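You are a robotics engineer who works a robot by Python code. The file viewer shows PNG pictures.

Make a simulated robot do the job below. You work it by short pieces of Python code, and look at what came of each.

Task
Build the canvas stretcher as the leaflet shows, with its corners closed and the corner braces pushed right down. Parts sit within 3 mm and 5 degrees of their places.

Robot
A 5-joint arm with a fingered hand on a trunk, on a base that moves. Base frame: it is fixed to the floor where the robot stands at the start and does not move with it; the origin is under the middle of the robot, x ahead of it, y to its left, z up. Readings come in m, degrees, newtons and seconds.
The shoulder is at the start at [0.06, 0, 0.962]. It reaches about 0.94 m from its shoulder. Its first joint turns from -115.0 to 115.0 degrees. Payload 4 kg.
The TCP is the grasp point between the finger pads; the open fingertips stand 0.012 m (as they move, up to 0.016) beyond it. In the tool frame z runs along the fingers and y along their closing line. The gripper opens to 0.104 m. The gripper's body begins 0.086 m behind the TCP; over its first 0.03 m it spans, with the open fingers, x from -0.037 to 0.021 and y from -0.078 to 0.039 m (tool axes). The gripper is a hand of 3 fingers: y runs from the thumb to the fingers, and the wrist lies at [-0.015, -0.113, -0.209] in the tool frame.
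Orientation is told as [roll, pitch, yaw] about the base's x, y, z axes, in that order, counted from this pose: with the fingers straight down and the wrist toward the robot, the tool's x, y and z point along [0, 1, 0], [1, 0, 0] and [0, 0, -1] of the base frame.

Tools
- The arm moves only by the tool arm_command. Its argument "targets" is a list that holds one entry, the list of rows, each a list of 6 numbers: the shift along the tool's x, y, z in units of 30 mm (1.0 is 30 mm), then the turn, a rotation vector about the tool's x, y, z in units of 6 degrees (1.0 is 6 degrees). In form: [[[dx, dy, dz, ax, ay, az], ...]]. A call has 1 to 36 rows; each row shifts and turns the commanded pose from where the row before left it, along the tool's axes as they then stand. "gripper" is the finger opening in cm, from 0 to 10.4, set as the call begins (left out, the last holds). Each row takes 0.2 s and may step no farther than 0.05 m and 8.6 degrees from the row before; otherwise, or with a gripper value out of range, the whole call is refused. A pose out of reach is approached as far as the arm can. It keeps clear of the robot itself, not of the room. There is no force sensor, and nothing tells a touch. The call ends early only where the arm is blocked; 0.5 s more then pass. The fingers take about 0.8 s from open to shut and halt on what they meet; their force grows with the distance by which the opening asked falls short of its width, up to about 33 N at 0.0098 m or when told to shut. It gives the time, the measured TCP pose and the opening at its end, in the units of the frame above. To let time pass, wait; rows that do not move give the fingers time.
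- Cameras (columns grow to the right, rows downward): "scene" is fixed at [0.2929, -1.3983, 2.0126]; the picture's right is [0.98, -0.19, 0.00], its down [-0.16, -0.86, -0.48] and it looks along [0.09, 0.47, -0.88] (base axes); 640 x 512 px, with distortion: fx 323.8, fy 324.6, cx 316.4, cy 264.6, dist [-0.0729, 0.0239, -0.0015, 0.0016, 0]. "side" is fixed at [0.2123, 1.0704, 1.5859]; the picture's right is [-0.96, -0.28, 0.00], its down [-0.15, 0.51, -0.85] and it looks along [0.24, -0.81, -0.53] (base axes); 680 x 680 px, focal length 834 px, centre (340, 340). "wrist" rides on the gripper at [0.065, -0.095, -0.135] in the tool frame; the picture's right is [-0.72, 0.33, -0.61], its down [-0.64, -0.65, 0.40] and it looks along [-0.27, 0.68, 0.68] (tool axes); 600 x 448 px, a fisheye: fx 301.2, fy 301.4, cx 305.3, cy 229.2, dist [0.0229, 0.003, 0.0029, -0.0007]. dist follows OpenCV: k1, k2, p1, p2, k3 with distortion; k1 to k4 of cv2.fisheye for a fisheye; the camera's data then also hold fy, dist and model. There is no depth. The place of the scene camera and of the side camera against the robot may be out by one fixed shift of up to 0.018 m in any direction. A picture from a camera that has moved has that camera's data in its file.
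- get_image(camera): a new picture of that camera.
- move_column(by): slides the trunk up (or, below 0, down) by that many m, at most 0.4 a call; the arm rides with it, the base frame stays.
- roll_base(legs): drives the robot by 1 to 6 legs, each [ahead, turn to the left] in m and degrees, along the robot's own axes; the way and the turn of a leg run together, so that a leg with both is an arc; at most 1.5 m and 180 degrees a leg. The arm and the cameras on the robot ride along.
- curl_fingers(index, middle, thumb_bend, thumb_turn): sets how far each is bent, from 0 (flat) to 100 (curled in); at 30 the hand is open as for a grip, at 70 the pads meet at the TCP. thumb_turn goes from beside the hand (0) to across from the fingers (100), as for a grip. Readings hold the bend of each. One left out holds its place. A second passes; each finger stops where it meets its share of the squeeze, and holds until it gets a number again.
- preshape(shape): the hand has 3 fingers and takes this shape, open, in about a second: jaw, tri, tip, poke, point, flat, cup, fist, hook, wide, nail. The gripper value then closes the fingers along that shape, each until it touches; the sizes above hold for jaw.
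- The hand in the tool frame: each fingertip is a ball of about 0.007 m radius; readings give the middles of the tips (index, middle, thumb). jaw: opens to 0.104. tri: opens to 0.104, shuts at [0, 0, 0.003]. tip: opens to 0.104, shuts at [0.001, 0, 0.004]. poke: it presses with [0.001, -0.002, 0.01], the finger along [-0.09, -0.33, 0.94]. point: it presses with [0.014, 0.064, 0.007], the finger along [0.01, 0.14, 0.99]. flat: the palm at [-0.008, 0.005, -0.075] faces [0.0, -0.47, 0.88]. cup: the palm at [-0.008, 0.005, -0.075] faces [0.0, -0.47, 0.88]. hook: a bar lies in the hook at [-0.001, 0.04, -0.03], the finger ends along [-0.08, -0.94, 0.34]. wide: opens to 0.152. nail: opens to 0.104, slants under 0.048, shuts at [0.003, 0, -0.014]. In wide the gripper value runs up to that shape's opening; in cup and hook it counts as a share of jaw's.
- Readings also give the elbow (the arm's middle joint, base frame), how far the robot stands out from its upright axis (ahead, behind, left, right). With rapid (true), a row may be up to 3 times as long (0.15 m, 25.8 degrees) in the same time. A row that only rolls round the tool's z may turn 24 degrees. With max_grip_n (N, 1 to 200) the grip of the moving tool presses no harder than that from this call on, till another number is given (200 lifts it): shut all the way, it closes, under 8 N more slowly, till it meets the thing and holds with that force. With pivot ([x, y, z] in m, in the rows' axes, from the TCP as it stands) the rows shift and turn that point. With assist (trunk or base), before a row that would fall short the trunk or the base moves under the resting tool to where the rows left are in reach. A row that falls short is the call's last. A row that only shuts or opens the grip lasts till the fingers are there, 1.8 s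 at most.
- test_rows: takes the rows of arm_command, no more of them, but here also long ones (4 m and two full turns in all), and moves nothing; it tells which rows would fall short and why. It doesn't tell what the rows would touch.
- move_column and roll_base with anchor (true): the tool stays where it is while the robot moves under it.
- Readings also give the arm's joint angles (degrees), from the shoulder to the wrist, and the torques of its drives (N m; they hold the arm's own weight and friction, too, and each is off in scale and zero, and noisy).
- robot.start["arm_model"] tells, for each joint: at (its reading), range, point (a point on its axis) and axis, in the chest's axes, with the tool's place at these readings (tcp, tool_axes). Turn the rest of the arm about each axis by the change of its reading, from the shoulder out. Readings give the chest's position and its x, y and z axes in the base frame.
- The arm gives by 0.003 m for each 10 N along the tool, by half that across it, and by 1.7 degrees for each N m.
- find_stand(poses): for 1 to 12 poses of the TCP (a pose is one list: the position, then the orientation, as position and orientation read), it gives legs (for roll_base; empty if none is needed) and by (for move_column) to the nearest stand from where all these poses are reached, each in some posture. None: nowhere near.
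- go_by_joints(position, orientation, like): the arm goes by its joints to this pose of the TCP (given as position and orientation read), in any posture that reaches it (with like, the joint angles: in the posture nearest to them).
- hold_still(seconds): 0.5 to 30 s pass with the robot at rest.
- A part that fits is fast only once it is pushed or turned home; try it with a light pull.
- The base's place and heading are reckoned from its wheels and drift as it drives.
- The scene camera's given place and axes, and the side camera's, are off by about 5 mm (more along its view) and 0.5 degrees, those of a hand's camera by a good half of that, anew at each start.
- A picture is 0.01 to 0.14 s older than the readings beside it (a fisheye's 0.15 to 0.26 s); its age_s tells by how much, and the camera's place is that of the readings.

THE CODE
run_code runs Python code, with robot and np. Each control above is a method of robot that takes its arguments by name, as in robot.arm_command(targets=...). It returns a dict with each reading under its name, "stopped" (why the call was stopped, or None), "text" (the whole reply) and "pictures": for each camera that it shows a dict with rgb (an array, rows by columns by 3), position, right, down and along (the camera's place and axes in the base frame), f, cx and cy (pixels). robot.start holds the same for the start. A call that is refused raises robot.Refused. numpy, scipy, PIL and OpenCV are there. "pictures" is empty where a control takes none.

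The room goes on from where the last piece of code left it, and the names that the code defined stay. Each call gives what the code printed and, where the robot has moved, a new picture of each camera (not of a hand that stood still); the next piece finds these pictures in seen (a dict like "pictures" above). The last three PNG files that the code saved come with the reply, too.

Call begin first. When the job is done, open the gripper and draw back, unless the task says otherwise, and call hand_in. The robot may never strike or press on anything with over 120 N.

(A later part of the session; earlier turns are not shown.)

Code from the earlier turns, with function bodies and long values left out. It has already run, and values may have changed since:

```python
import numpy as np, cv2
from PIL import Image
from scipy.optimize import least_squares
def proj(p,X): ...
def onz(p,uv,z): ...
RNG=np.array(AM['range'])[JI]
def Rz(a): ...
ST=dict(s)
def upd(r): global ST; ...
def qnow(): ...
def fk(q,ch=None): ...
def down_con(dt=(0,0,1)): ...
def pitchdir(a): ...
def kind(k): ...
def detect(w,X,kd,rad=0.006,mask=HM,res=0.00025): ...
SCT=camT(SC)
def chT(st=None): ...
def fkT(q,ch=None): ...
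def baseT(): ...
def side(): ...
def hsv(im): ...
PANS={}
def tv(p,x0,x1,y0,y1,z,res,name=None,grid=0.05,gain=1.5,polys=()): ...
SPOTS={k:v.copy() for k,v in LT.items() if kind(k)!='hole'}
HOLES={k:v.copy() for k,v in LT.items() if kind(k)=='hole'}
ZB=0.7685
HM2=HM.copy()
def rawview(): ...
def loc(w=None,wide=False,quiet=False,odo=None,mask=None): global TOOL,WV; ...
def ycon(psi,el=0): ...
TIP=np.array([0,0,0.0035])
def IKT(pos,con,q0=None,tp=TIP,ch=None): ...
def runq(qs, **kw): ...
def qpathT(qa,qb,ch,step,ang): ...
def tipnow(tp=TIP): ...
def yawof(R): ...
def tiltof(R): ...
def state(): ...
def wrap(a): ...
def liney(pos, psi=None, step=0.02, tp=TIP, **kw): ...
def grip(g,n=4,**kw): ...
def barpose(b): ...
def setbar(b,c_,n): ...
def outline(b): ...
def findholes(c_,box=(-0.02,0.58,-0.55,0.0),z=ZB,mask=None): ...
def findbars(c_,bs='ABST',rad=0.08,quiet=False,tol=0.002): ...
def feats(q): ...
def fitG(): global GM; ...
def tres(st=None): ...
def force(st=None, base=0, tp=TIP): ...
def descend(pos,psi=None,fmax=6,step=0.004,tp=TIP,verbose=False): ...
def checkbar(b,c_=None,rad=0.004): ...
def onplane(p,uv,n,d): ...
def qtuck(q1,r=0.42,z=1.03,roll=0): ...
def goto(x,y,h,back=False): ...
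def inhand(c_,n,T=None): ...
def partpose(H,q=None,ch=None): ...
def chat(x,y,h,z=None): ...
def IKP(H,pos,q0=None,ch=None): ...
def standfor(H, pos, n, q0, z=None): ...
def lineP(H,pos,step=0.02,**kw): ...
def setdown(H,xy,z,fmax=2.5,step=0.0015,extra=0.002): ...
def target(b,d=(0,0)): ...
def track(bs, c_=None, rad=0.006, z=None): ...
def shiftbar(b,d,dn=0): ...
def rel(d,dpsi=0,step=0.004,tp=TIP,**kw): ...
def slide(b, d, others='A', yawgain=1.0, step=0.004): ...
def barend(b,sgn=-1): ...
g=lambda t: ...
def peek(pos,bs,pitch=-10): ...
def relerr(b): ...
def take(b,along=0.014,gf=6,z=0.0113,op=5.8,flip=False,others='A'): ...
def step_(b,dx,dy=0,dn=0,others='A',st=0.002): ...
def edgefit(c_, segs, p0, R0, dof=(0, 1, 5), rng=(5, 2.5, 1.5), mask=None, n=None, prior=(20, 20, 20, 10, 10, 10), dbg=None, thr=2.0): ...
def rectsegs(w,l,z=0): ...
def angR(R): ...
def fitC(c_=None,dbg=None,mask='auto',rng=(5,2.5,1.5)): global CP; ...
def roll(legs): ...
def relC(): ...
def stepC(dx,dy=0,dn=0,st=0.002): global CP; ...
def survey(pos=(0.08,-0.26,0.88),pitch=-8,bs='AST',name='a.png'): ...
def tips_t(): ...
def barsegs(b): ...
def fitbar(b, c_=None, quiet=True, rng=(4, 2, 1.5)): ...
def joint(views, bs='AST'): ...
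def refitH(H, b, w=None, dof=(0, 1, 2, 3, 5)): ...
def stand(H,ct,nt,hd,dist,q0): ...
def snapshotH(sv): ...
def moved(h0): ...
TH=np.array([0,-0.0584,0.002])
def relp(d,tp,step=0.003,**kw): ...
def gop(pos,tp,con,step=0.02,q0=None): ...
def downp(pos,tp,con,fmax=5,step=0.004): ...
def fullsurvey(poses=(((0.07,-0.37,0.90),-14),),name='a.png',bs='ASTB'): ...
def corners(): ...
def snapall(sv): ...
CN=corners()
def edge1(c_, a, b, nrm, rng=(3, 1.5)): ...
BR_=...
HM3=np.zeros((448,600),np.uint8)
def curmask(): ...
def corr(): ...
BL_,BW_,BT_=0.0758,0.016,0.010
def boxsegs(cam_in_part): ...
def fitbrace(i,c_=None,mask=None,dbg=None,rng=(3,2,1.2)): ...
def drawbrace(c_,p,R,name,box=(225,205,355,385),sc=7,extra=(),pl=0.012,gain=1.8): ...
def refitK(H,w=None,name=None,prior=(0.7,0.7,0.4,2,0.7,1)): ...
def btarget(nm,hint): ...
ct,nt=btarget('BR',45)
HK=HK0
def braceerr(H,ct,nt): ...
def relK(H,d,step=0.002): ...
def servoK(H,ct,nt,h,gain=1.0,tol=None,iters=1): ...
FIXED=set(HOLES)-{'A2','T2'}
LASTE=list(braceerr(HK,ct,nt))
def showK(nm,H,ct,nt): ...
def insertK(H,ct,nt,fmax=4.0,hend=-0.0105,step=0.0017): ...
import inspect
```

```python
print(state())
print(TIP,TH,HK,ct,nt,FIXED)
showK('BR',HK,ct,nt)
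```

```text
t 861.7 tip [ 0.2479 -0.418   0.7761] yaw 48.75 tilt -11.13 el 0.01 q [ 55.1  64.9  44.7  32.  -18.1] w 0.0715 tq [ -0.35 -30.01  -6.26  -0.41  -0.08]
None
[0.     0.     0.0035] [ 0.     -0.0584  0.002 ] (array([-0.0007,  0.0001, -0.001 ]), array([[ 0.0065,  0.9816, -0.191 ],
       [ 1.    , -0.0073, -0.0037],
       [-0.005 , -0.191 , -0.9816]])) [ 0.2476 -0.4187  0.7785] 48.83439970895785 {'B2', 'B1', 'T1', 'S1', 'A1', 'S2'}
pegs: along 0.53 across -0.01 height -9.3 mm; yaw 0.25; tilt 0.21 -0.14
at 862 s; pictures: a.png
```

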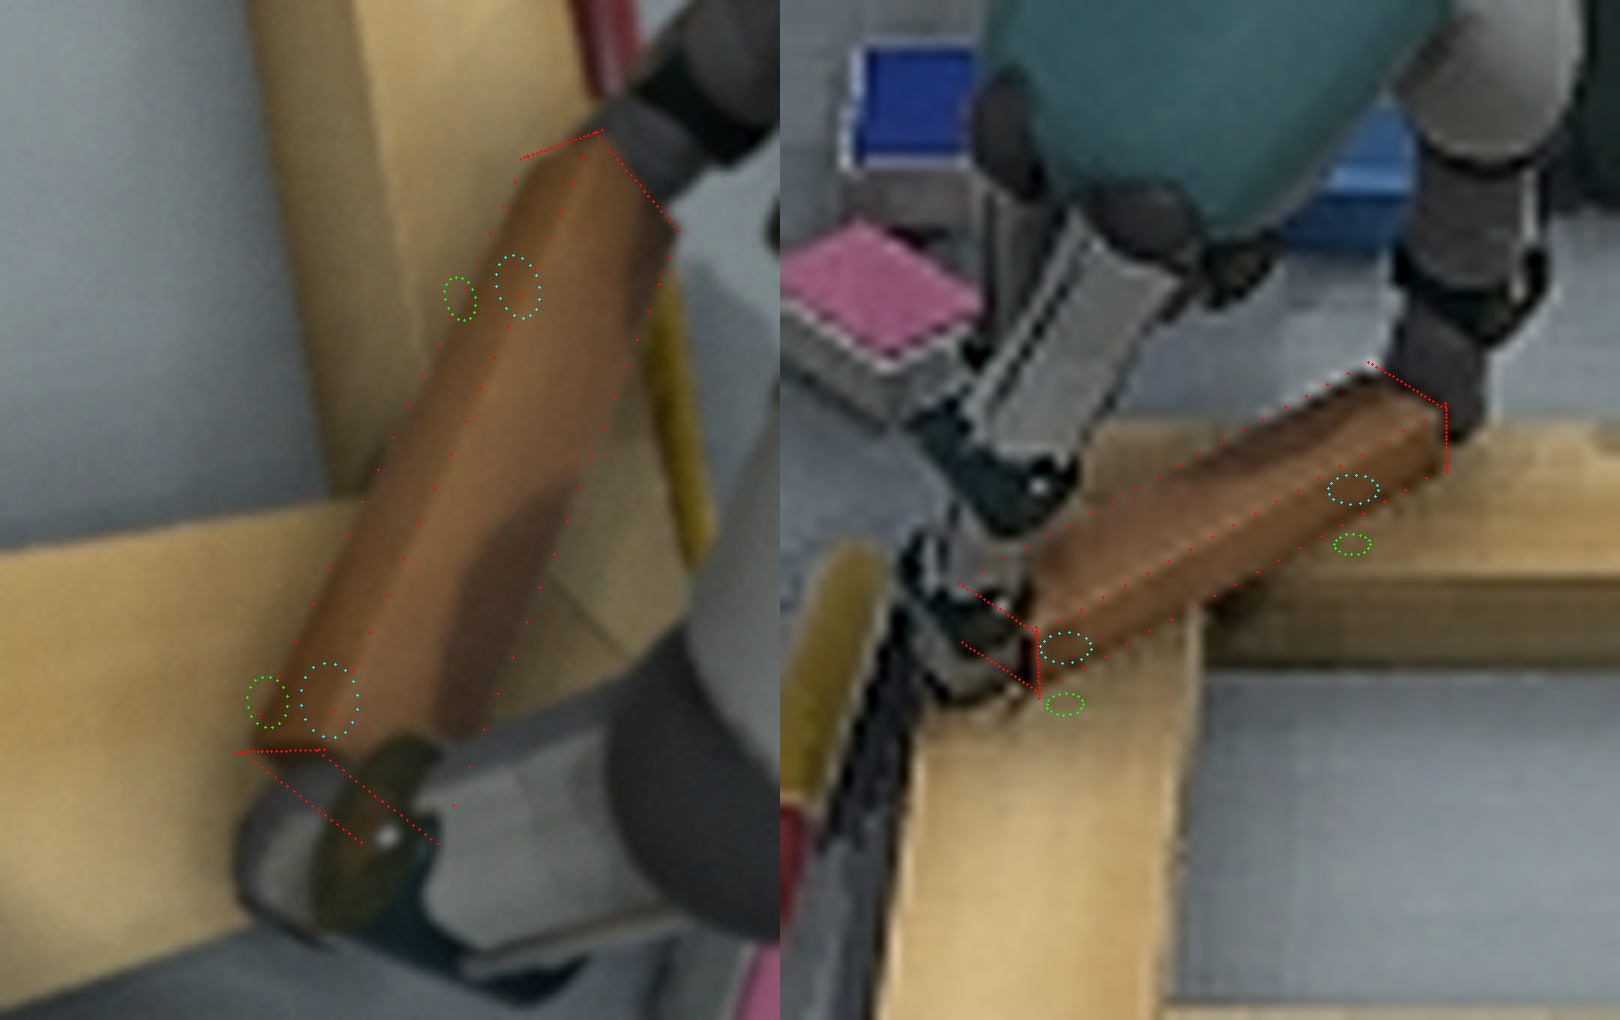

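```python
f0=force(); print(f0)
grip(8.5,5); state(); print(force())
relK(HK,[0,0,0.012],0.003); state()
relK(HK,[0,0,0.02],0.006); state()
loc()
BR_[4]=(ct.copy(),nt)
fitbrace(4,mask=HM3)
a=drawbrace(WV,ct,Rz(nt),None,box=(200,200,330,370),sc=6,extra=CN['BR'],gain=1.5)
sv=side(); u=proj(sv,ct)[0].astype(int); b=drawbrace(sv,ct,Rz(nt),None,box=(u[0]-35,u[1]-40,u[0]+35,u[1]+45),sc=12,extra=CN['BR'],gain=1.3); Image.fromarray(np.hstack([a,b])).save('a.png')
print(BR_[4])
```

```text
[-0.6903  0.7257  3.3891]
t 863.5 tip [ 0.2484 -0.4195  0.7741] yaw 48.73 tilt -11.11 el -0.31 q [ 55.2  65.1  44.5  32.3 -18.2] w 0.0838 tq [ -1.22 -32.01  -7.23  -0.55  -0.11]
[0.4869 0.434  0.7256]
t 864.5 tip [ 0.2478 -0.4182  0.7877] yaw 48.83 tilt -11.13 el -0.22 q [ 55.1  64.1  44.2  33.5 -18.2] w 0.0829 tq [ -0.82 -32.46  -7.79  -0.69  -0.03]
t 865.7 tip [ 0.249  -0.4174  0.8082] yaw 48.75 tilt -11.07 el -0.20 q [ 55.1  63.3  42.4  36.1 -18.1] w 0.0829 tq [ -1.17 -32.64  -8.02  -0.7   -0.02]
loc n 4 res {} corr [-0.22 -0.2   0.16  0.01  0.01 -0.06 -0.22 -0.2  -0.01] tool [ 0.248  -0.4174  0.8106] [-11.04   0.27  48.7 ]
brace 4 [ 0.2484 -0.4186] n 48.38 moved 0.9 res 0.16 pts 132
(array([ 0.2484, -0.4186,  0.7785]), np.float64(48.37584548609912))
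at 866 s; pictures: scene, wrist, side, a.png
```

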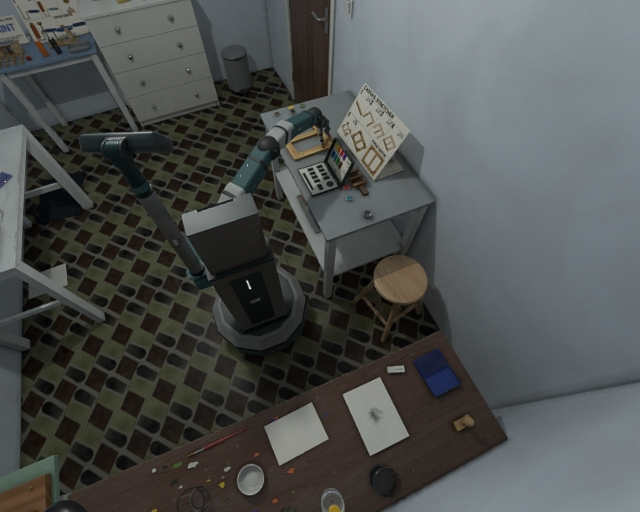

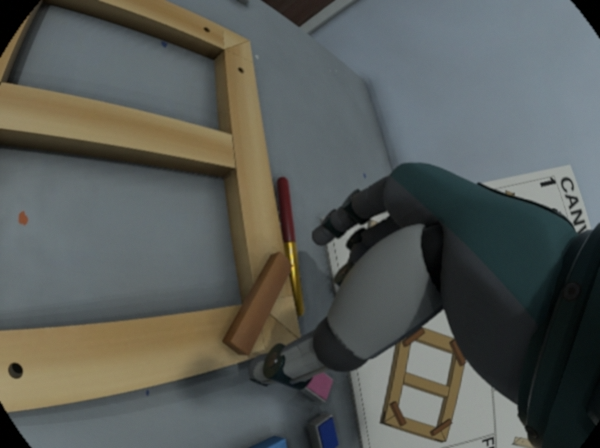

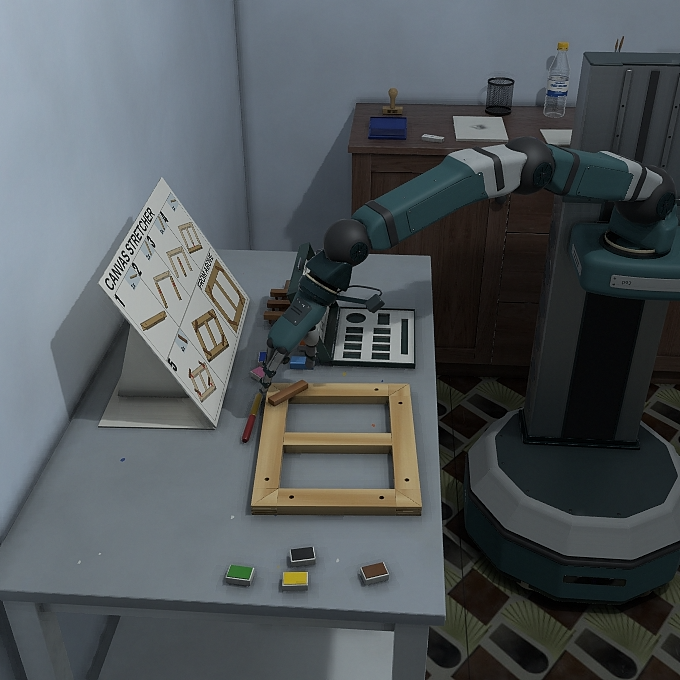

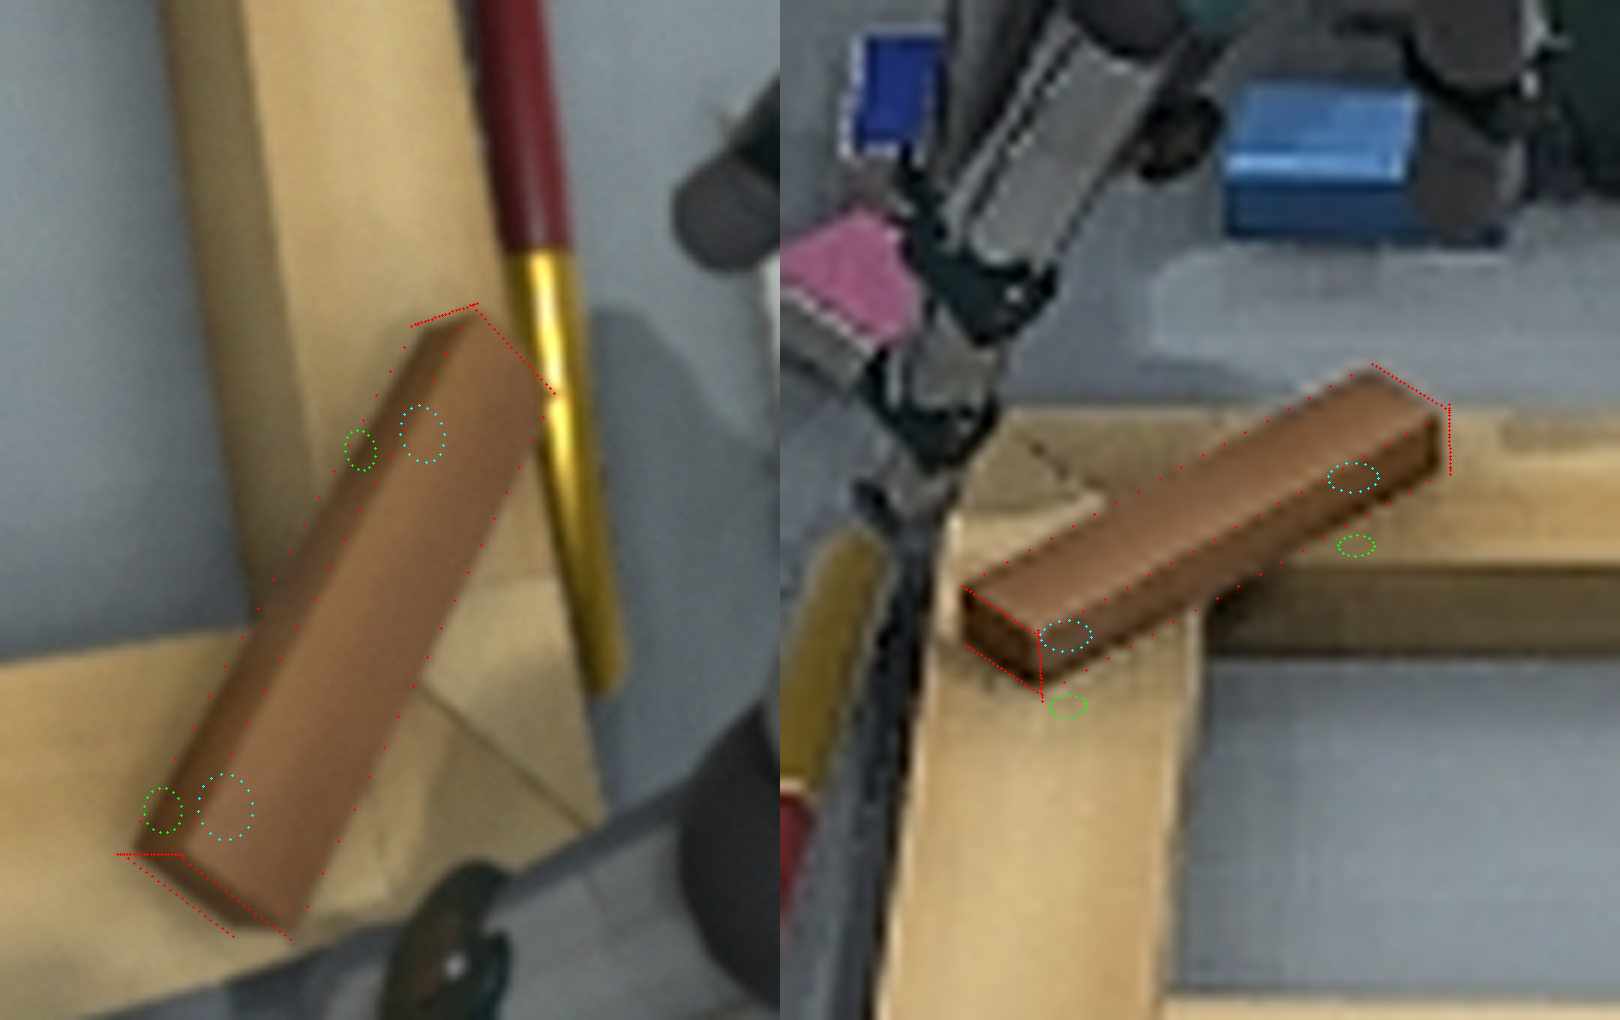

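```python
relK(HK,[0,0,0.03],0.01)
r=upd(robot.preshape(shape='poke')); print(r['text'])
PK=np.array([0.001,-0.002,0.003])
cpk=down_con((-0.09,-0.33,0.94))
q=IKT(ct+[0,0,0.007+0.03],cpk,None,PK); print(q,qnow())
runq([q]); state(); loc(mask=HM2)
print({k:v for k,v in ST.items() if 'finger' in k or 'tip' in k})
```

```text
clock: 868.8
position: [0.61, -0.027, 0.8394]
orientation: [-11.1, 0.4, 58.9]
gripper_width: 0.0001
shape: poke
bend: [66.0, 92.0, 100.0, 92.0]
fingertips: [[0.0027, 0.0059, 0.0055], [-0.0093, -0.004, -0.0455], [0.0118, 0.0016, -0.039]]
joint angles: [55.2, 61.3, 0.0, 41.5, 0.0, 39.1, -18.2]
joint torques: [-1.35, -32.73, 3.1, -7.82, -0.07, -0.65, -0.07]
elbow: [0.2788, -0.3586, 1.0907]
trunk travel left (down, up): [-0.474, 0.516]
robot x, y, heading: [0.0594, -0.6406, 99.5]
stands out: [0.565, 0.286, 0.326, 0.683]
chest position: [0.0625, -0.6375, 0.9611]
chest axes: [[-0.1681, 0.9858, 0.0], [-0.9858, -0.1681, 0.0001], [0.0001, 0.0, 1.0]]
[56.4004 52.1261 71.1346  0.2391  6.1899] [ 55.2  61.3  41.5  39.1 -18.2]
t 870.5 tip [ 0.2502 -0.4182  0.8149] yaw 27.68 tilt 5.32 el 19.04 q [56.4 52.3 70.8  0.6  6.4] w 0.0001 tq [ -0.45 -31.34  -7.42  -1.1   -0.07]
loc n 4 res {} corr [-0.05 -0.17  0.01  0.02  0.01  0.04 -0.05 -0.17  0.  ] tool [ 0.2495 -0.4196  0.8185] [  5.63 -19.1   27.67]
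{'fingertips': [[0.002, -0.0002, 0.0036], [-0.0088, -0.005, -0.0467], [0.0061, -0.0026, -0.0407]]}
at 871 s; pictures: scene, wrist, side
```

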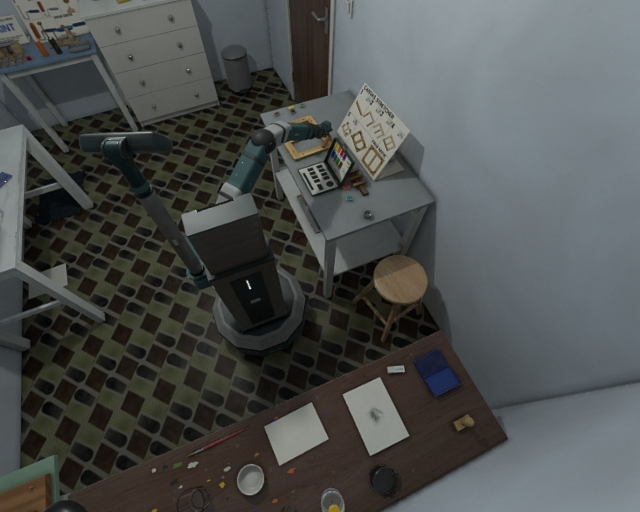

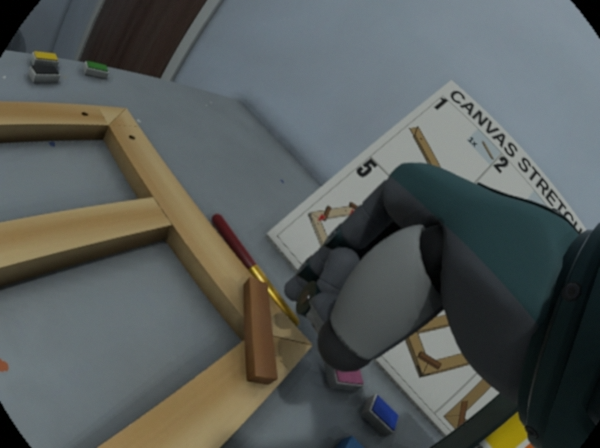

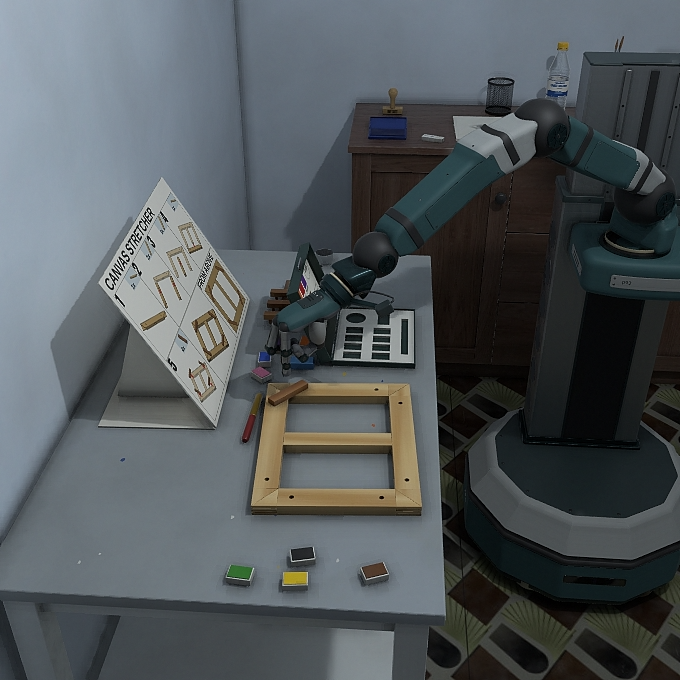

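```python
def ftip(): return np.array(ST['fingertips'][0])
def press(c_,fmax=24,z0=0.004,zmin=-0.016,step=0.001,con=None):
    con=con or cpk; c_=np.array(c_,float)
    gop(c_+[0,0,0.007+z0+0.004],PK,con); loc(quiet=True,mask=HM2); p,R=TOOL; e=c_-(p+R@ftip()); print('lateral err',(e[:2]*1e3).round(1),'corr z %.1f'%(corr()[2]*1e3))
    relp([e[0],e[1],-0.004],PK); f0=force(tp=PK); p,R=fkT(qnow()); a=p+R@PK; q=qnow(); cc=down_con(R.T@np.array([0,0,-1.])); log=[]
    for i in range(25):
        relp([0,0,-step-max(0,log[-1][1])/3300 *0 if log else -step],PK)
        f=force(tp=PK)-f0; p,R=fkT(qnow()); t=p+R@ftip(); h=t[2]-0.007-c_[2]; log.append((h,f[2]))
        print('h %.1f xy %s F %s tip %s'%(h*1e3,((t-c_)[:2]*1e3).round(1),f.round(1),(ftip()*1e3).round(1)))
        if f[2]>fmax or np.hypot(f[0],f[1])>10 or h<zmin: break
    return log
log=press(ct,fmax=12)
```

```text
lateral err [-1.6 -1.1] corr z 0.3
h 3.2 xy [-0.5  0.7] F [-1.3 -0.8  1.1] tip [ 2.  -0.2  3.6]
h 3.2 xy [-0.5  0.7] F [-0.9 -0.6  0.8] tip [ 2.  -0.2  3.6]
h 2.1 xy [-0.5  0.7] F [-1.4 -1.   1.2] tip [ 2.  -0.2  3.6]
h -0.0 xy [-0.5  0.6] F [-1.5 -0.5  1.4] tip [ 2.  -0.2  3.6]
h -0.0 xy [-1.1  0.2] F [-0.7  0.2  0.4] tip [ 2.  -0.2  3.6]
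h -1.0 xy [-1.1  0.2] F [-0.8 -0.6  1.8] tip [ 2.  -0.2  3.6]
h 0.1 xy [0.1 0.1] F [-1.1 -0.6  2.9] tip [1.4 1.2 3. ]
h 0.1 xy [0.7 0.4] F [-0.9 -2.1  3.8] tip [1.4 1.2 3. ]
h -0.4 xy [0.1 0.8] F [-2.7 -3.7  8.1] tip [2.1 0.9 2.9]
h -0.1 xy [0.2 1. ] F [-4.8 -3.2 10.4] tip [2.1 0.9 2.9]
h -1.8 xy [-1.3  1. ] F [-3.6 -3.9 10.9] tip [1.9 1.  2.8]
h -2.5 xy [-2.1  0.5] F [-4.9 -3.1 11.8] tip [ 1.8 -0.1  3. ]
h -2.3 xy [-1.9  0.8] F [-7.4 -5.6 16.1] tip [ 1.8 -0.1  3. ]
at 879 s; pictures: scene, wrist, side
```

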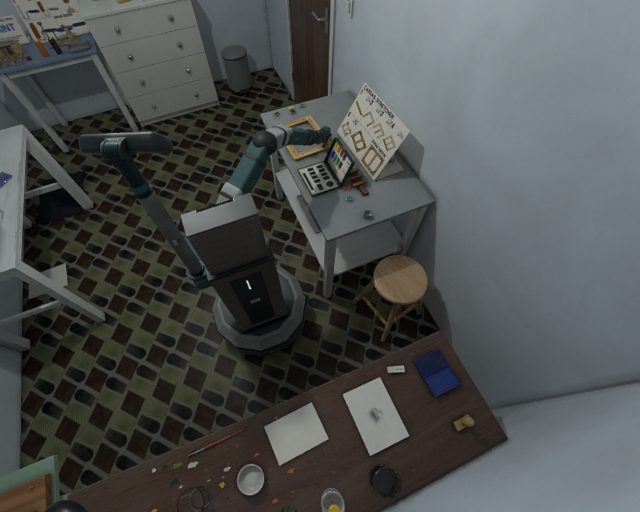

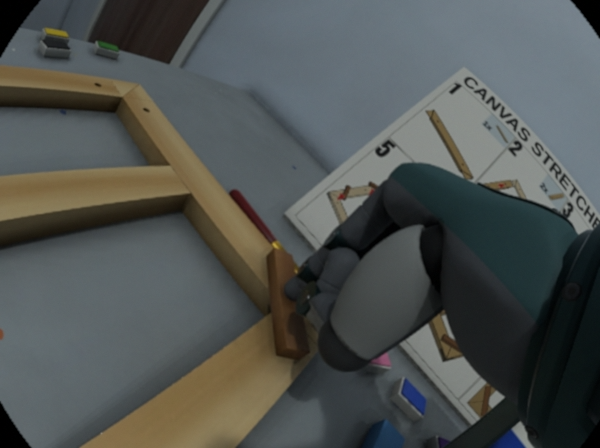

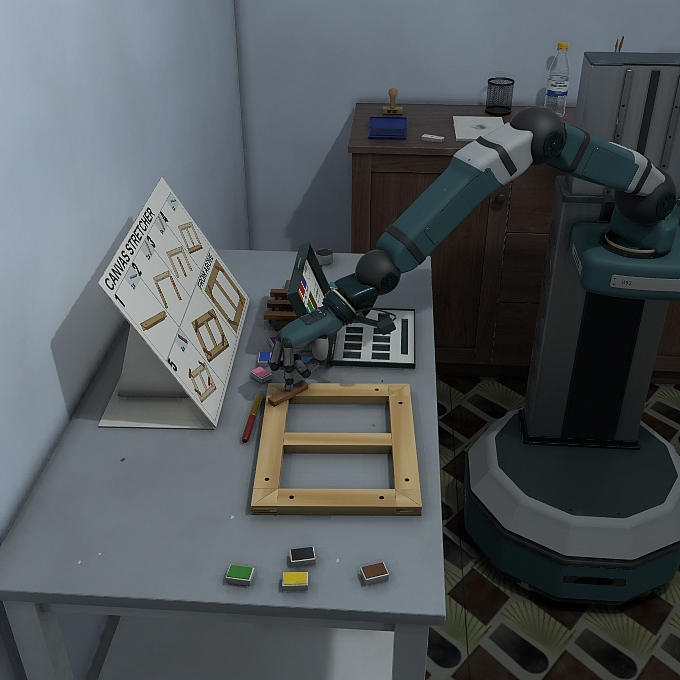

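```python
loc(mask=HM2); p,R=TOOL; print('tip vs top',((p+R@ftip()-ct-[0,0,0.007])*1e3).round(1))
V1=WV
relp([0,0,0.006],PK); print(force(tp=PK)); relp([0,0,0.03],PK,0.01)
loc(mask=HM2); fitbrace(4,mask=HM2)
def showB(nm,n,c_=None,name='a.png',sv=None):
    c0,n=btarget(nm,n); c_=c0 if c_ is None else c_
    u=proj(WV,c_)[0].astype(int); x0=int(np.clip(u[0]-65,0,470)); y0=int(np.clip(u[1]-85,0,278))
    a=drawbrace(WV,c_,Rz(n),None,box=(x0,y0,x0+130,y0+170),sc=6,extra=CN[nm],gain=1.5)
    sv=sv or side(); u=proj(sv,c_)[0].astype(int); b=drawbrace(sv,c_,Rz(n),None,box=(u[0]-35,u[1]-40,u[0]+35,u[1]+45),sc=12,extra=CN[nm],gain=1.3); Image.fromarray(np.hstack([a,b])).save(name)
showB('BR',48)
for k in FIXED:
    u=detect(WV,HOLES[k],kind(k),rad=0.004,mask=HM2)
    if u is not None: print(k,((onz(WV,u,ZB)-HOLES[k])*1e3).round(1))
```

```text
loc n 2 res {} corr [ 0.06 -0.06  0.64  0.05  0.01  0.    0.06 -0.06 -0.  ] tool [ 0.2472 -0.4207  0.7871] [  5.54 -19.92  27.94]
tip vs top [-0.6  0.2 -1.1]
[ 1.1199 -0.1298  2.8903]
loc n 3 res {} corr [ 0.1  -0.37  0.36  0.04  0.01  0.01  0.1  -0.37 -0.02] tool [ 0.2467 -0.422   0.8158] [  5.38 -19.41  27.97]
brace 4 [ 0.2486 -0.418 ] n 47.61 moved 0.6 res 0.16 pts 60
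S1 [[ 0.1 -0.3  0. ]]
A1 [[-0.3  0.4  0. ]]
at 882 s; pictures: scene, wrist, side, a.png
```

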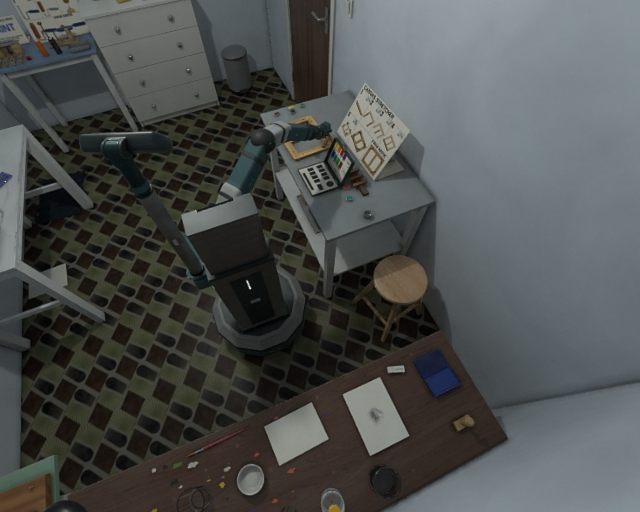

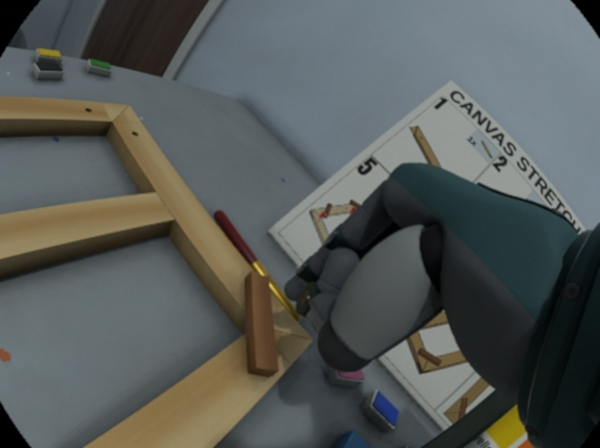

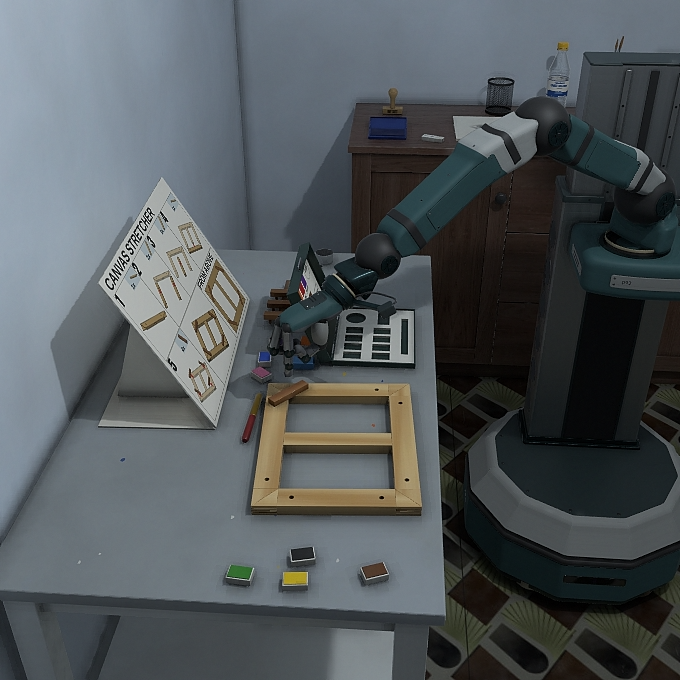

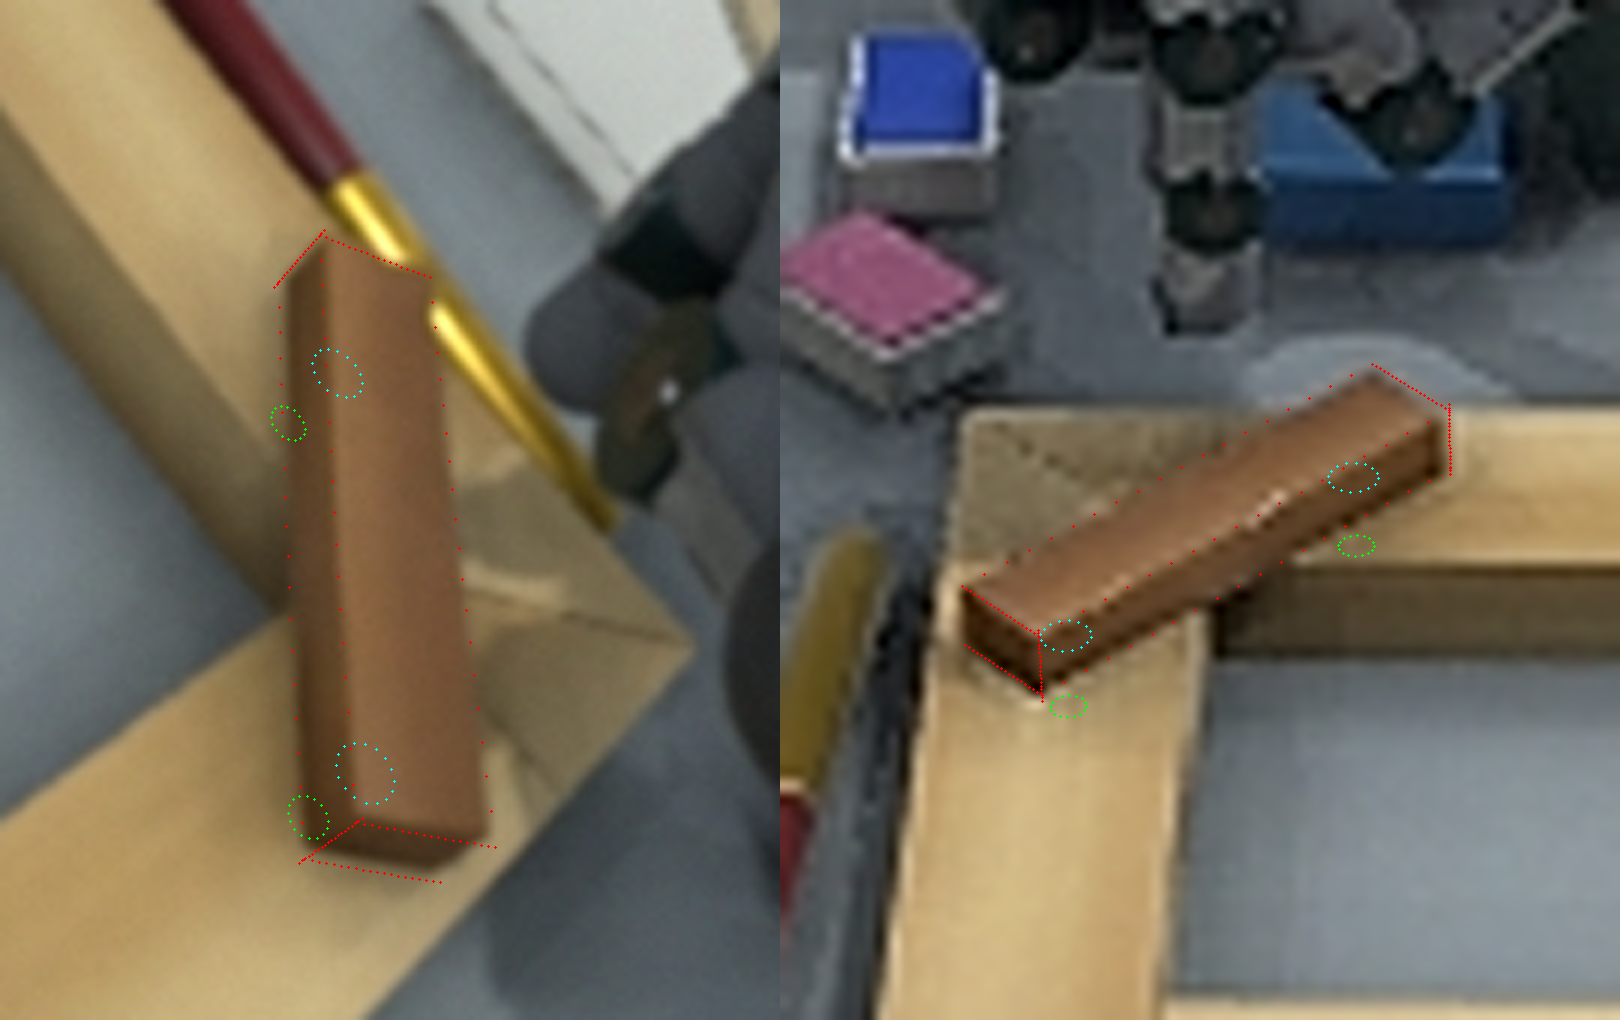

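```python
print(RNG); print(chT(), SCT['position'])
def RP(pos,rl,ps,tp=PK,ch=None,q0=None):
    ch=ch or chT()
    def f(x):
        p,R=fk([x[0],x[1],x[2],ps-x[1]-x[2],rl],ch); return p+R@tp-pos
    r=least_squares(f,(qnow() if q0 is None else q0)[:3]); x=r.x; q=np.array([x[0],x[1],x[2],ps-x[1]-x[2],rl])
    assert np.abs(r.fun).max()<1e-4,(q,r.fun)
    return q
for zc in (0.96,1.06,1.16):
  for ps in (180,185,190,195):
    try:
        ch=chat(-0.372,-0.73,0,zc); q=RP(np.array([0.29,-0.655,0.775]),0,ps,ch=ch,q0=np.array([0,60,50.])); p,R=fk(q,ch)
        print(zc,ps,q.round(1),'wrist',(p+R@[-0.015,-0.113,-0.209]).round(3),'cam',(p+R@[0.065,-0.095,-0.135]).round(3),'finger',(R@[-0.09,-0.33,0.94]).round(2))
    except Exception as e: print(zc,ps,e)
print(PANS,SPOTS)
```

```text
[[-112.  112.]
 [ -18.  155.]
 [   2.  147.]
 [-115.  115.]
 [-172.  172.]]
(array([-0.3998, -0.9235,  0.9605]), array([[ 0.0091, -1.    ,  0.0001],
       [ 1.    ,  0.0091, -0.    ],
       [ 0.    ,  0.0001,  1.    ]])) [0.0769 0.7003 1.5906]
0.96 180 [-5.6 56.6 56.3 67.   0. ] wrist [ 0.33  -0.667  1.011] cam [ 0.293 -0.59   0.941] finger [-0.82 -0.17 -0.55]
0.96 185 [-5.6 62.2 46.5 76.4  0. ] wrist [ 0.351 -0.665  1.007] cam [ 0.307 -0.589  0.94 ] finger [-0.86 -0.17 -0.48]
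0.96 190 [-5.6 69.8 32.9 87.4  0. ] wrist [ 0.371 -0.663  1.001] cam [ 0.321 -0.588  0.937] finger [-0.9  -0.18 -0.4 ]
0.96 195 (array([ -5.5535,  80.9972,  12.2971, 101.7056,   0.    ]), array([-0.0077, -0.001 , -0.0004]))
1.06 180 [-5.6 65.4 56.4 58.1  0. ] wrist [ 0.33  -0.667  1.011] cam [ 0.293 -0.59   0.941] finger [-0.82 -0.17 -0.55]
1.06 185 [-5.6 70.9 46.2 67.9  0. ] wrist [ 0.351 -0.665  1.007] cam [ 0.307 -0.589  0.94 ] finger [-0.86 -0.17 -0.48]
1.06 190 [-5.6 78.7 31.6 79.6  0. ] wrist [ 0.371 -0.663  1.001] cam [ 0.321 -0.588  0.937] finger [-0.9  -0.18 -0.4 ]
1.06 195 (array([-5.5482, 89.1097, 12.2898, 93.6005,  0.    ]), array([-0.01  , -0.0012,  0.001 ]))
1.16 180 [-5.6 77.8 49.3 52.9  0. ] wrist [ 0.33  -0.667  1.011] cam [ 0.293 -0.59   0.941] finger [-0.82 -0.17 -0.55]
1.16 185 [-5.6 84.4 36.2 64.4  0. ] wrist [ 0.351 -0.665  1.007] cam [ 0.307 -0.589  0.94 ] finger [-0.86 -0.17 -0.48]
1.16 190 (array([-5.5603, 96.7648, 12.2742, 80.9609,  0.    ]), array([-0.0055, -0.0007,  0.0013]))
1.16 195 (array([-5.5073, 97.0033, 12.3004, 85.6963,  0.    ]), array([-0.0255, -0.0032,  0.0061]))
{'green': array([ 0.2626, -0.0375,  0.7639]), 'yellow': array([ 0.1905, -0.0328,  0.7635]), 'brown': array([ 0.0898, -0.0532,  0.7633]), 'pink': array([ 0.3064, -0.4911,  0.7635]), 'teal': array([ 0.2026, -0.8196,  0.7635]), 'red': array([ 0.2198, -0.7496,  0.7635])} {'orange': array([ 0.1043, -0.3711,  0.7506]), 'white1': array([ 0.2937, -0.1477,  0.7509]), 'white2': array([ 0.1395, -0.0782,  0.7511]), 'blue3': array([ 0.094 , -0.4971,  0.7508]), 'yel': array([ 0.1615, -0.5143,  0.7506]), 'white3': array([ 0.4808, -0.0494,  0.7505]), 'orange2': array([ 0.3893, -0.768 ,  0.7517]), 'red2': array([ 0.406 , -0.8792,  0.7519])}
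at 882 s; pictures: none, as the robot has not moved
```

```python
gop([0.24,-0.40,0.97],PK,cpk,0.03)
runq([qtuck(56)]); state()
goto(-0.374,-0.735,80.0) if False else None
b=baseT(); d=np.array([-0.374,-0.735])-b[:2]; a=np.degrees(np.arctan2(d[1],d[0]))
roll([(0,wrap(a-b[2])),(np.linalg.norm(d),0)])
runq([qtuck(0)])
roll([(0,wrap(0-baseT()[2]))]); state()
q=IKT([0.16,-0.74,1.0],down_con(pitchdir(-10))); print(q); runq([q]); loc(wide=True,mask=HM2); print(baseT())
```

```text
t 886.3 tip [-0.0596 -0.6196  1.0205] yaw 33.50 tilt 0.06 el 0.39 q [ 55.9 -14.3 121.   35.9   0.1] w 0.0001 tq [-1.21 -9.71 -7.6  -0.69 -0.09]
base [-0.3724 -0.7352 81.3019] None
base [-0.3732 -0.734  -0.8981] None
t 895.3 tip [ 0.1141 -0.7235  1.0267] yaw -0.76 tilt 0.11 el 0.19 q [ -0.1 -13.3 119.2  36.9   0.2] w 0.0001 tq [-1.04 -9.77 -7.68 -0.82 -0.08]
[  1.8382   1.3414 106.0784  45.5752   0.0198]
loc n 4 res {} corr [-0.    0.    0.45  0.   -0.02 -0.   -0.58  0.43 -0.38] tool [ 0.1587 -0.7412  1.003 ] [ 0.08 10.09 -2.91]
[-0.3737 -0.7336 -1.1826]
at 897 s; pictures: scene, wrist, side
```

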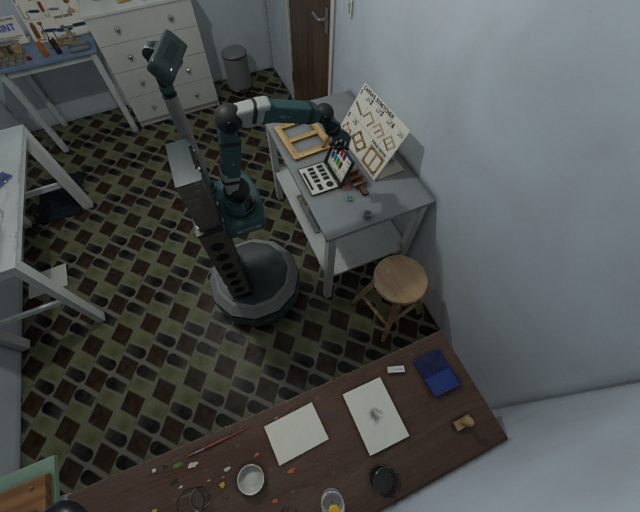

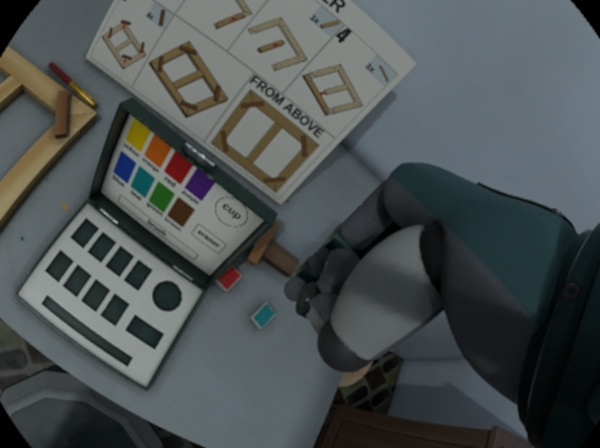

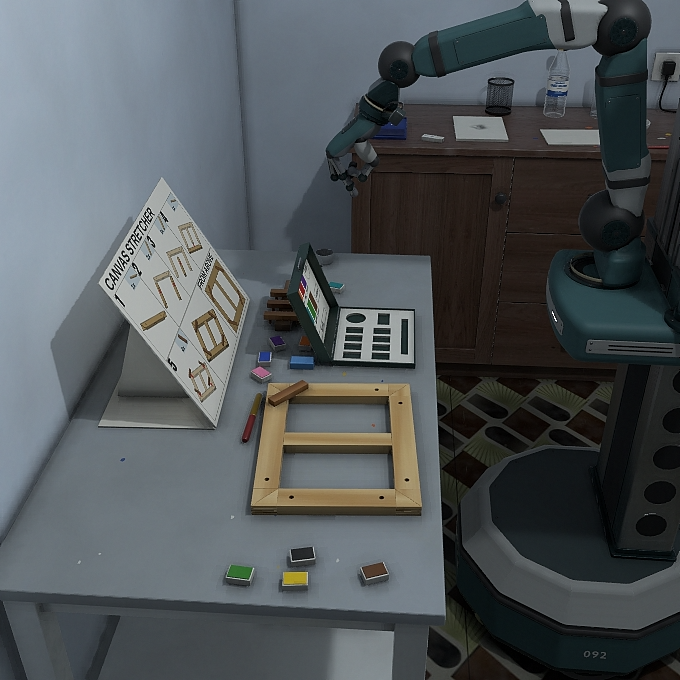

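```python
upd(robot.move_column(by=0.08)); state(); print(chT()[0])
q=RP(np.array([0.30,-0.78,0.97]),0,168); print(q); runq([q])
q=RP(np.array([0.305,-0.78,0.89]),0,180); print(q); runq([q]); state()
loc(mask=HM2)
for i in (1,2,3): fitbrace(i,mask=HM2)
def bout(i):
    p,n=BR_[i]; return [p+Rz(n)@[sx*BL_/2,sy*BW_/2,0] for sx,sy in((1,1),(1,-1),(-1,-1),(-1,1))]
tv(WV,0.2,0.39,-0.86,-0.58,0.777,0.00025,'a.png',polys=[bout(i) for i in(1,2,3)],grid=0.05,gain=2)
sv=side(); Image.fromarray(cv2.resize(sv['rgb'][120:400,180:420],None,fx=4,fy=4,interpolation=cv2.INTER_CUBIC)).save('b.png')
```

```text
t 898.5 tip [ 0.1565 -0.7423  1.079 ] yaw -2.98 tilt 0.08 el -10.20 q [  1.8   1.2 106.2  45.8   0.2] w 0.0001 tq [ -0.8  -15.97  -7.69  -0.51  -0.06]
[-0.3718 -0.7335  1.0403]
[ 4.7417 40.9966 65.1101 61.8933  0.    ]
[ 4.6956 57.5372 48.8986 73.5642  0.    ]
t 901.1 tip [ 0.3057 -0.7823  0.8871] yaw -5.82 tilt -0.00 el -37.09 q [ 4.8 57.6 49.  73.5  0. ] w 0.0001 tq [ -0.82 -31.58  -7.    -0.26  -0.14]
loc n 3 res {'red': 0.8} corr [ 0.17  0.41  0.45  0.02 -0.01 -0.    0.17  0.41  0.02] tool [ 0.3088 -0.7805  0.8899] [-0.   36.86 -5.77]
brace 1 [ 0.2898 -0.6716] n 0.11 moved 1.0 res 0.23 pts 94
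brace 2 [ 0.29   -0.7167] n 0.23 moved 0.8 res 0.15 pts 90
brace 3 [ 0.2901 -0.7616] n 0.36 moved 0.8 res 0.19 pts 92
at 902 s; pictures: scene, wrist, side, a.png, b.png
```

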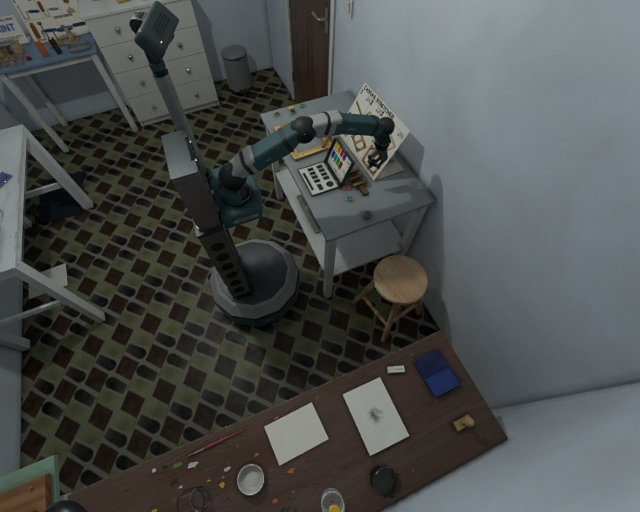

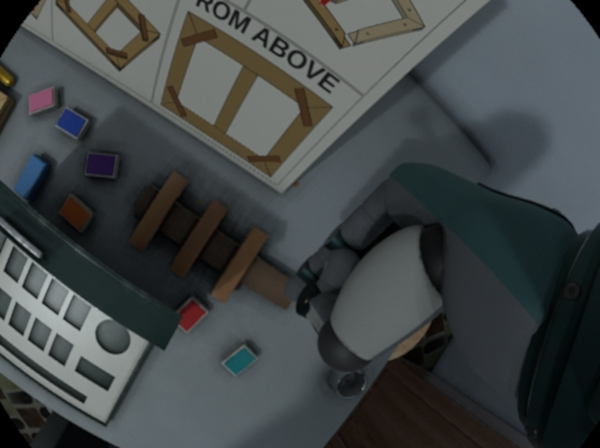

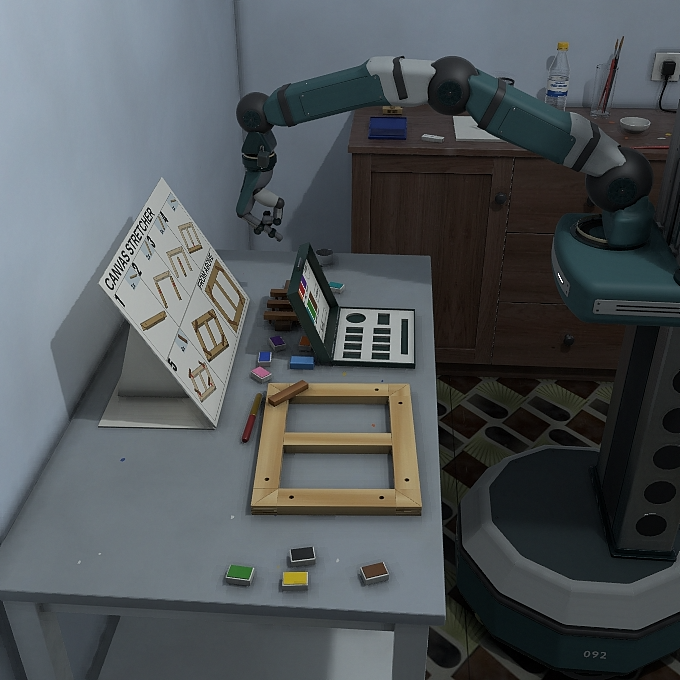

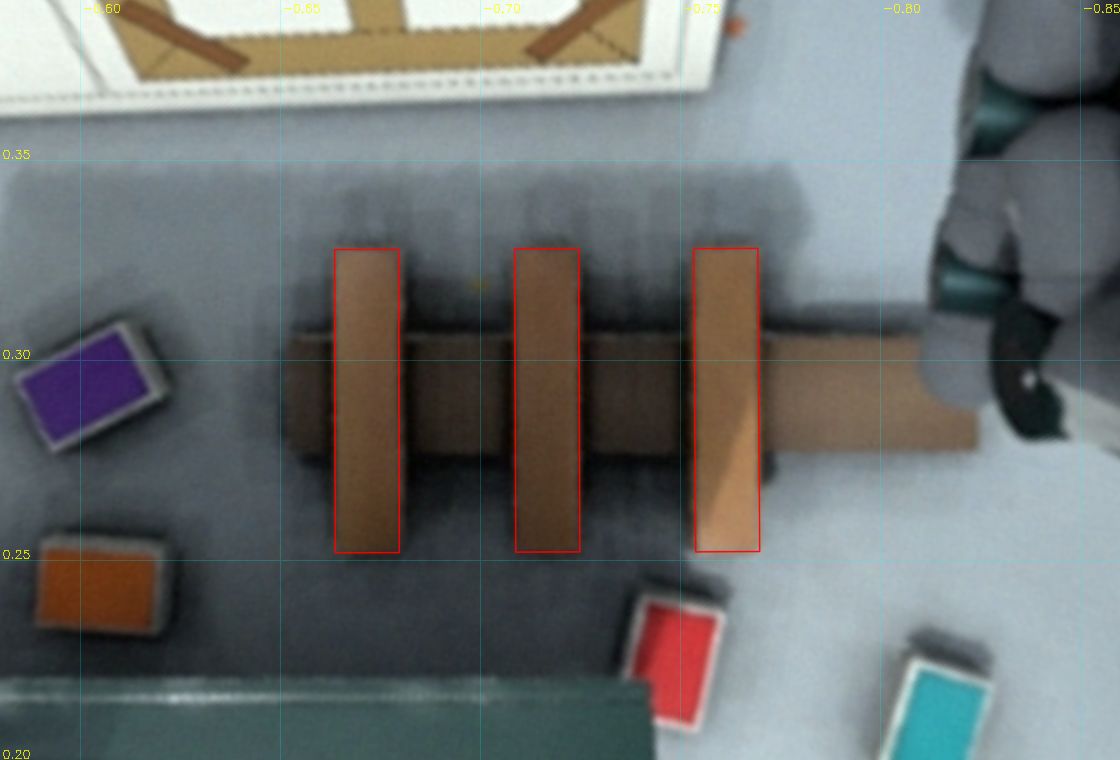

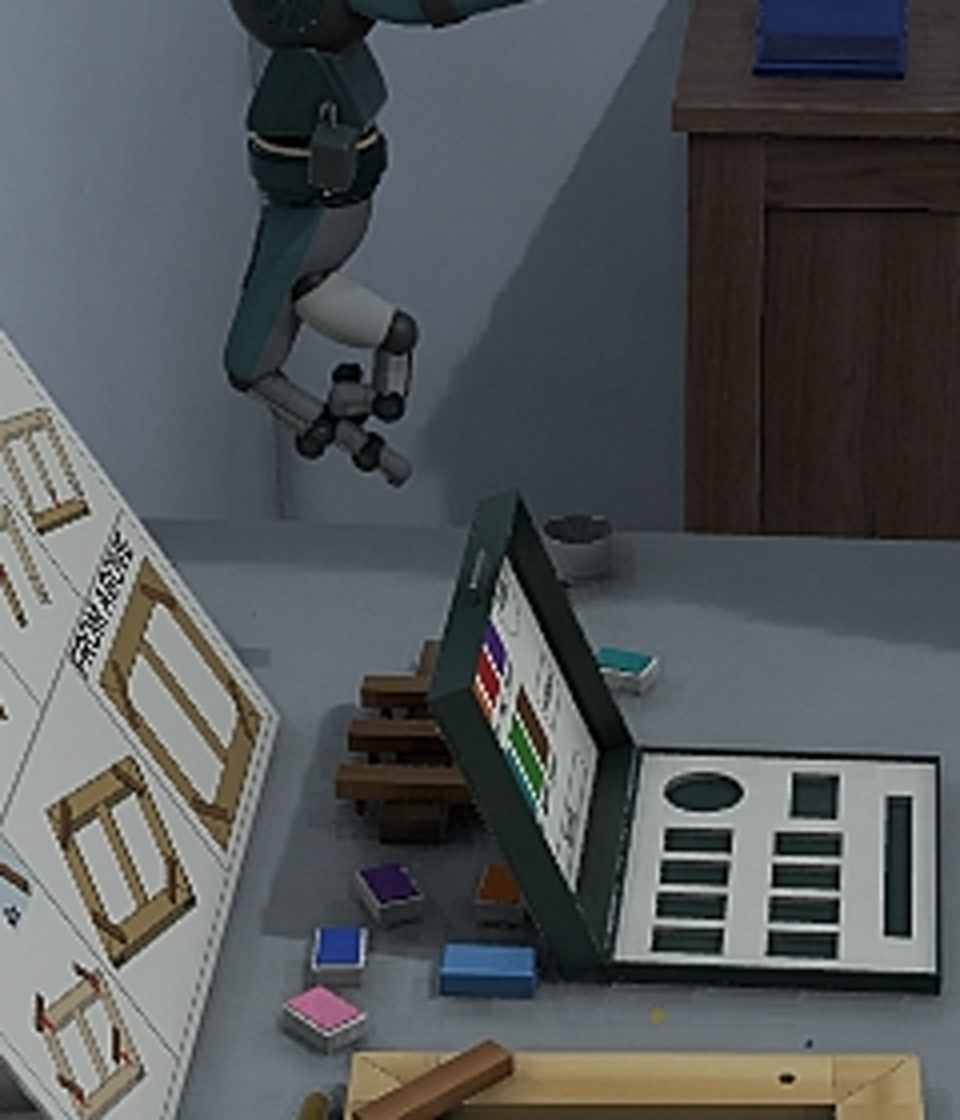

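```python
q=RP(np.array([0.29,-0.80,0.935]),0,174); runq([q])
q[4]=85; p,R=fkT(q); print(R.round(2))
assert R[0,0]>0.9
runq([q],ang=8); state()
r=upd(robot.curl_fingers(index=12,middle=12,thumb_bend=45,thumb_turn=100)); upd(robot.hold_still(seconds=0.8)); print(ST['bend'],ST['fingertips'])
p,R=fkT(qnow()); print([(p+R@np.array(t)).round(4) for t in ST['fingertips']])
sv=side(); Image.fromarray(cv2.resize(sv['rgb'][60:400,180:420],None,fx=3.5,fy=3.5,interpolation=cv2.INTER_CUBIC)).save('b.png')
```

```text
[[ 0.99  0.02  0.11]
 [-0.05 -0.81  0.59]
 [ 0.1  -0.59 -0.8 ]]
t 905.0 tip [ 0.3441 -0.7846  0.9402] yaw -88.56 tilt 5.87 el -36.27 q [ 6.7 46.2 61.5 66.4 85.2] w 0.0001 tq [ -1.31 -29.13  -7.72  -0.24  -0.16]
[60.0, 79.0, 50.0, 100.0] [[0.0048, 0.014, 0.0078], [-0.0101, 0.0062, -0.0246], [0.0053, -0.0136, -0.0148]]
[array([ 0.3495, -0.7935,  0.9296]), array([ 0.3309, -0.8056,  0.9586]), array([ 0.3468, -0.7846,  0.9641])]
at 907 s; pictures: scene, wrist, side, b.png
```

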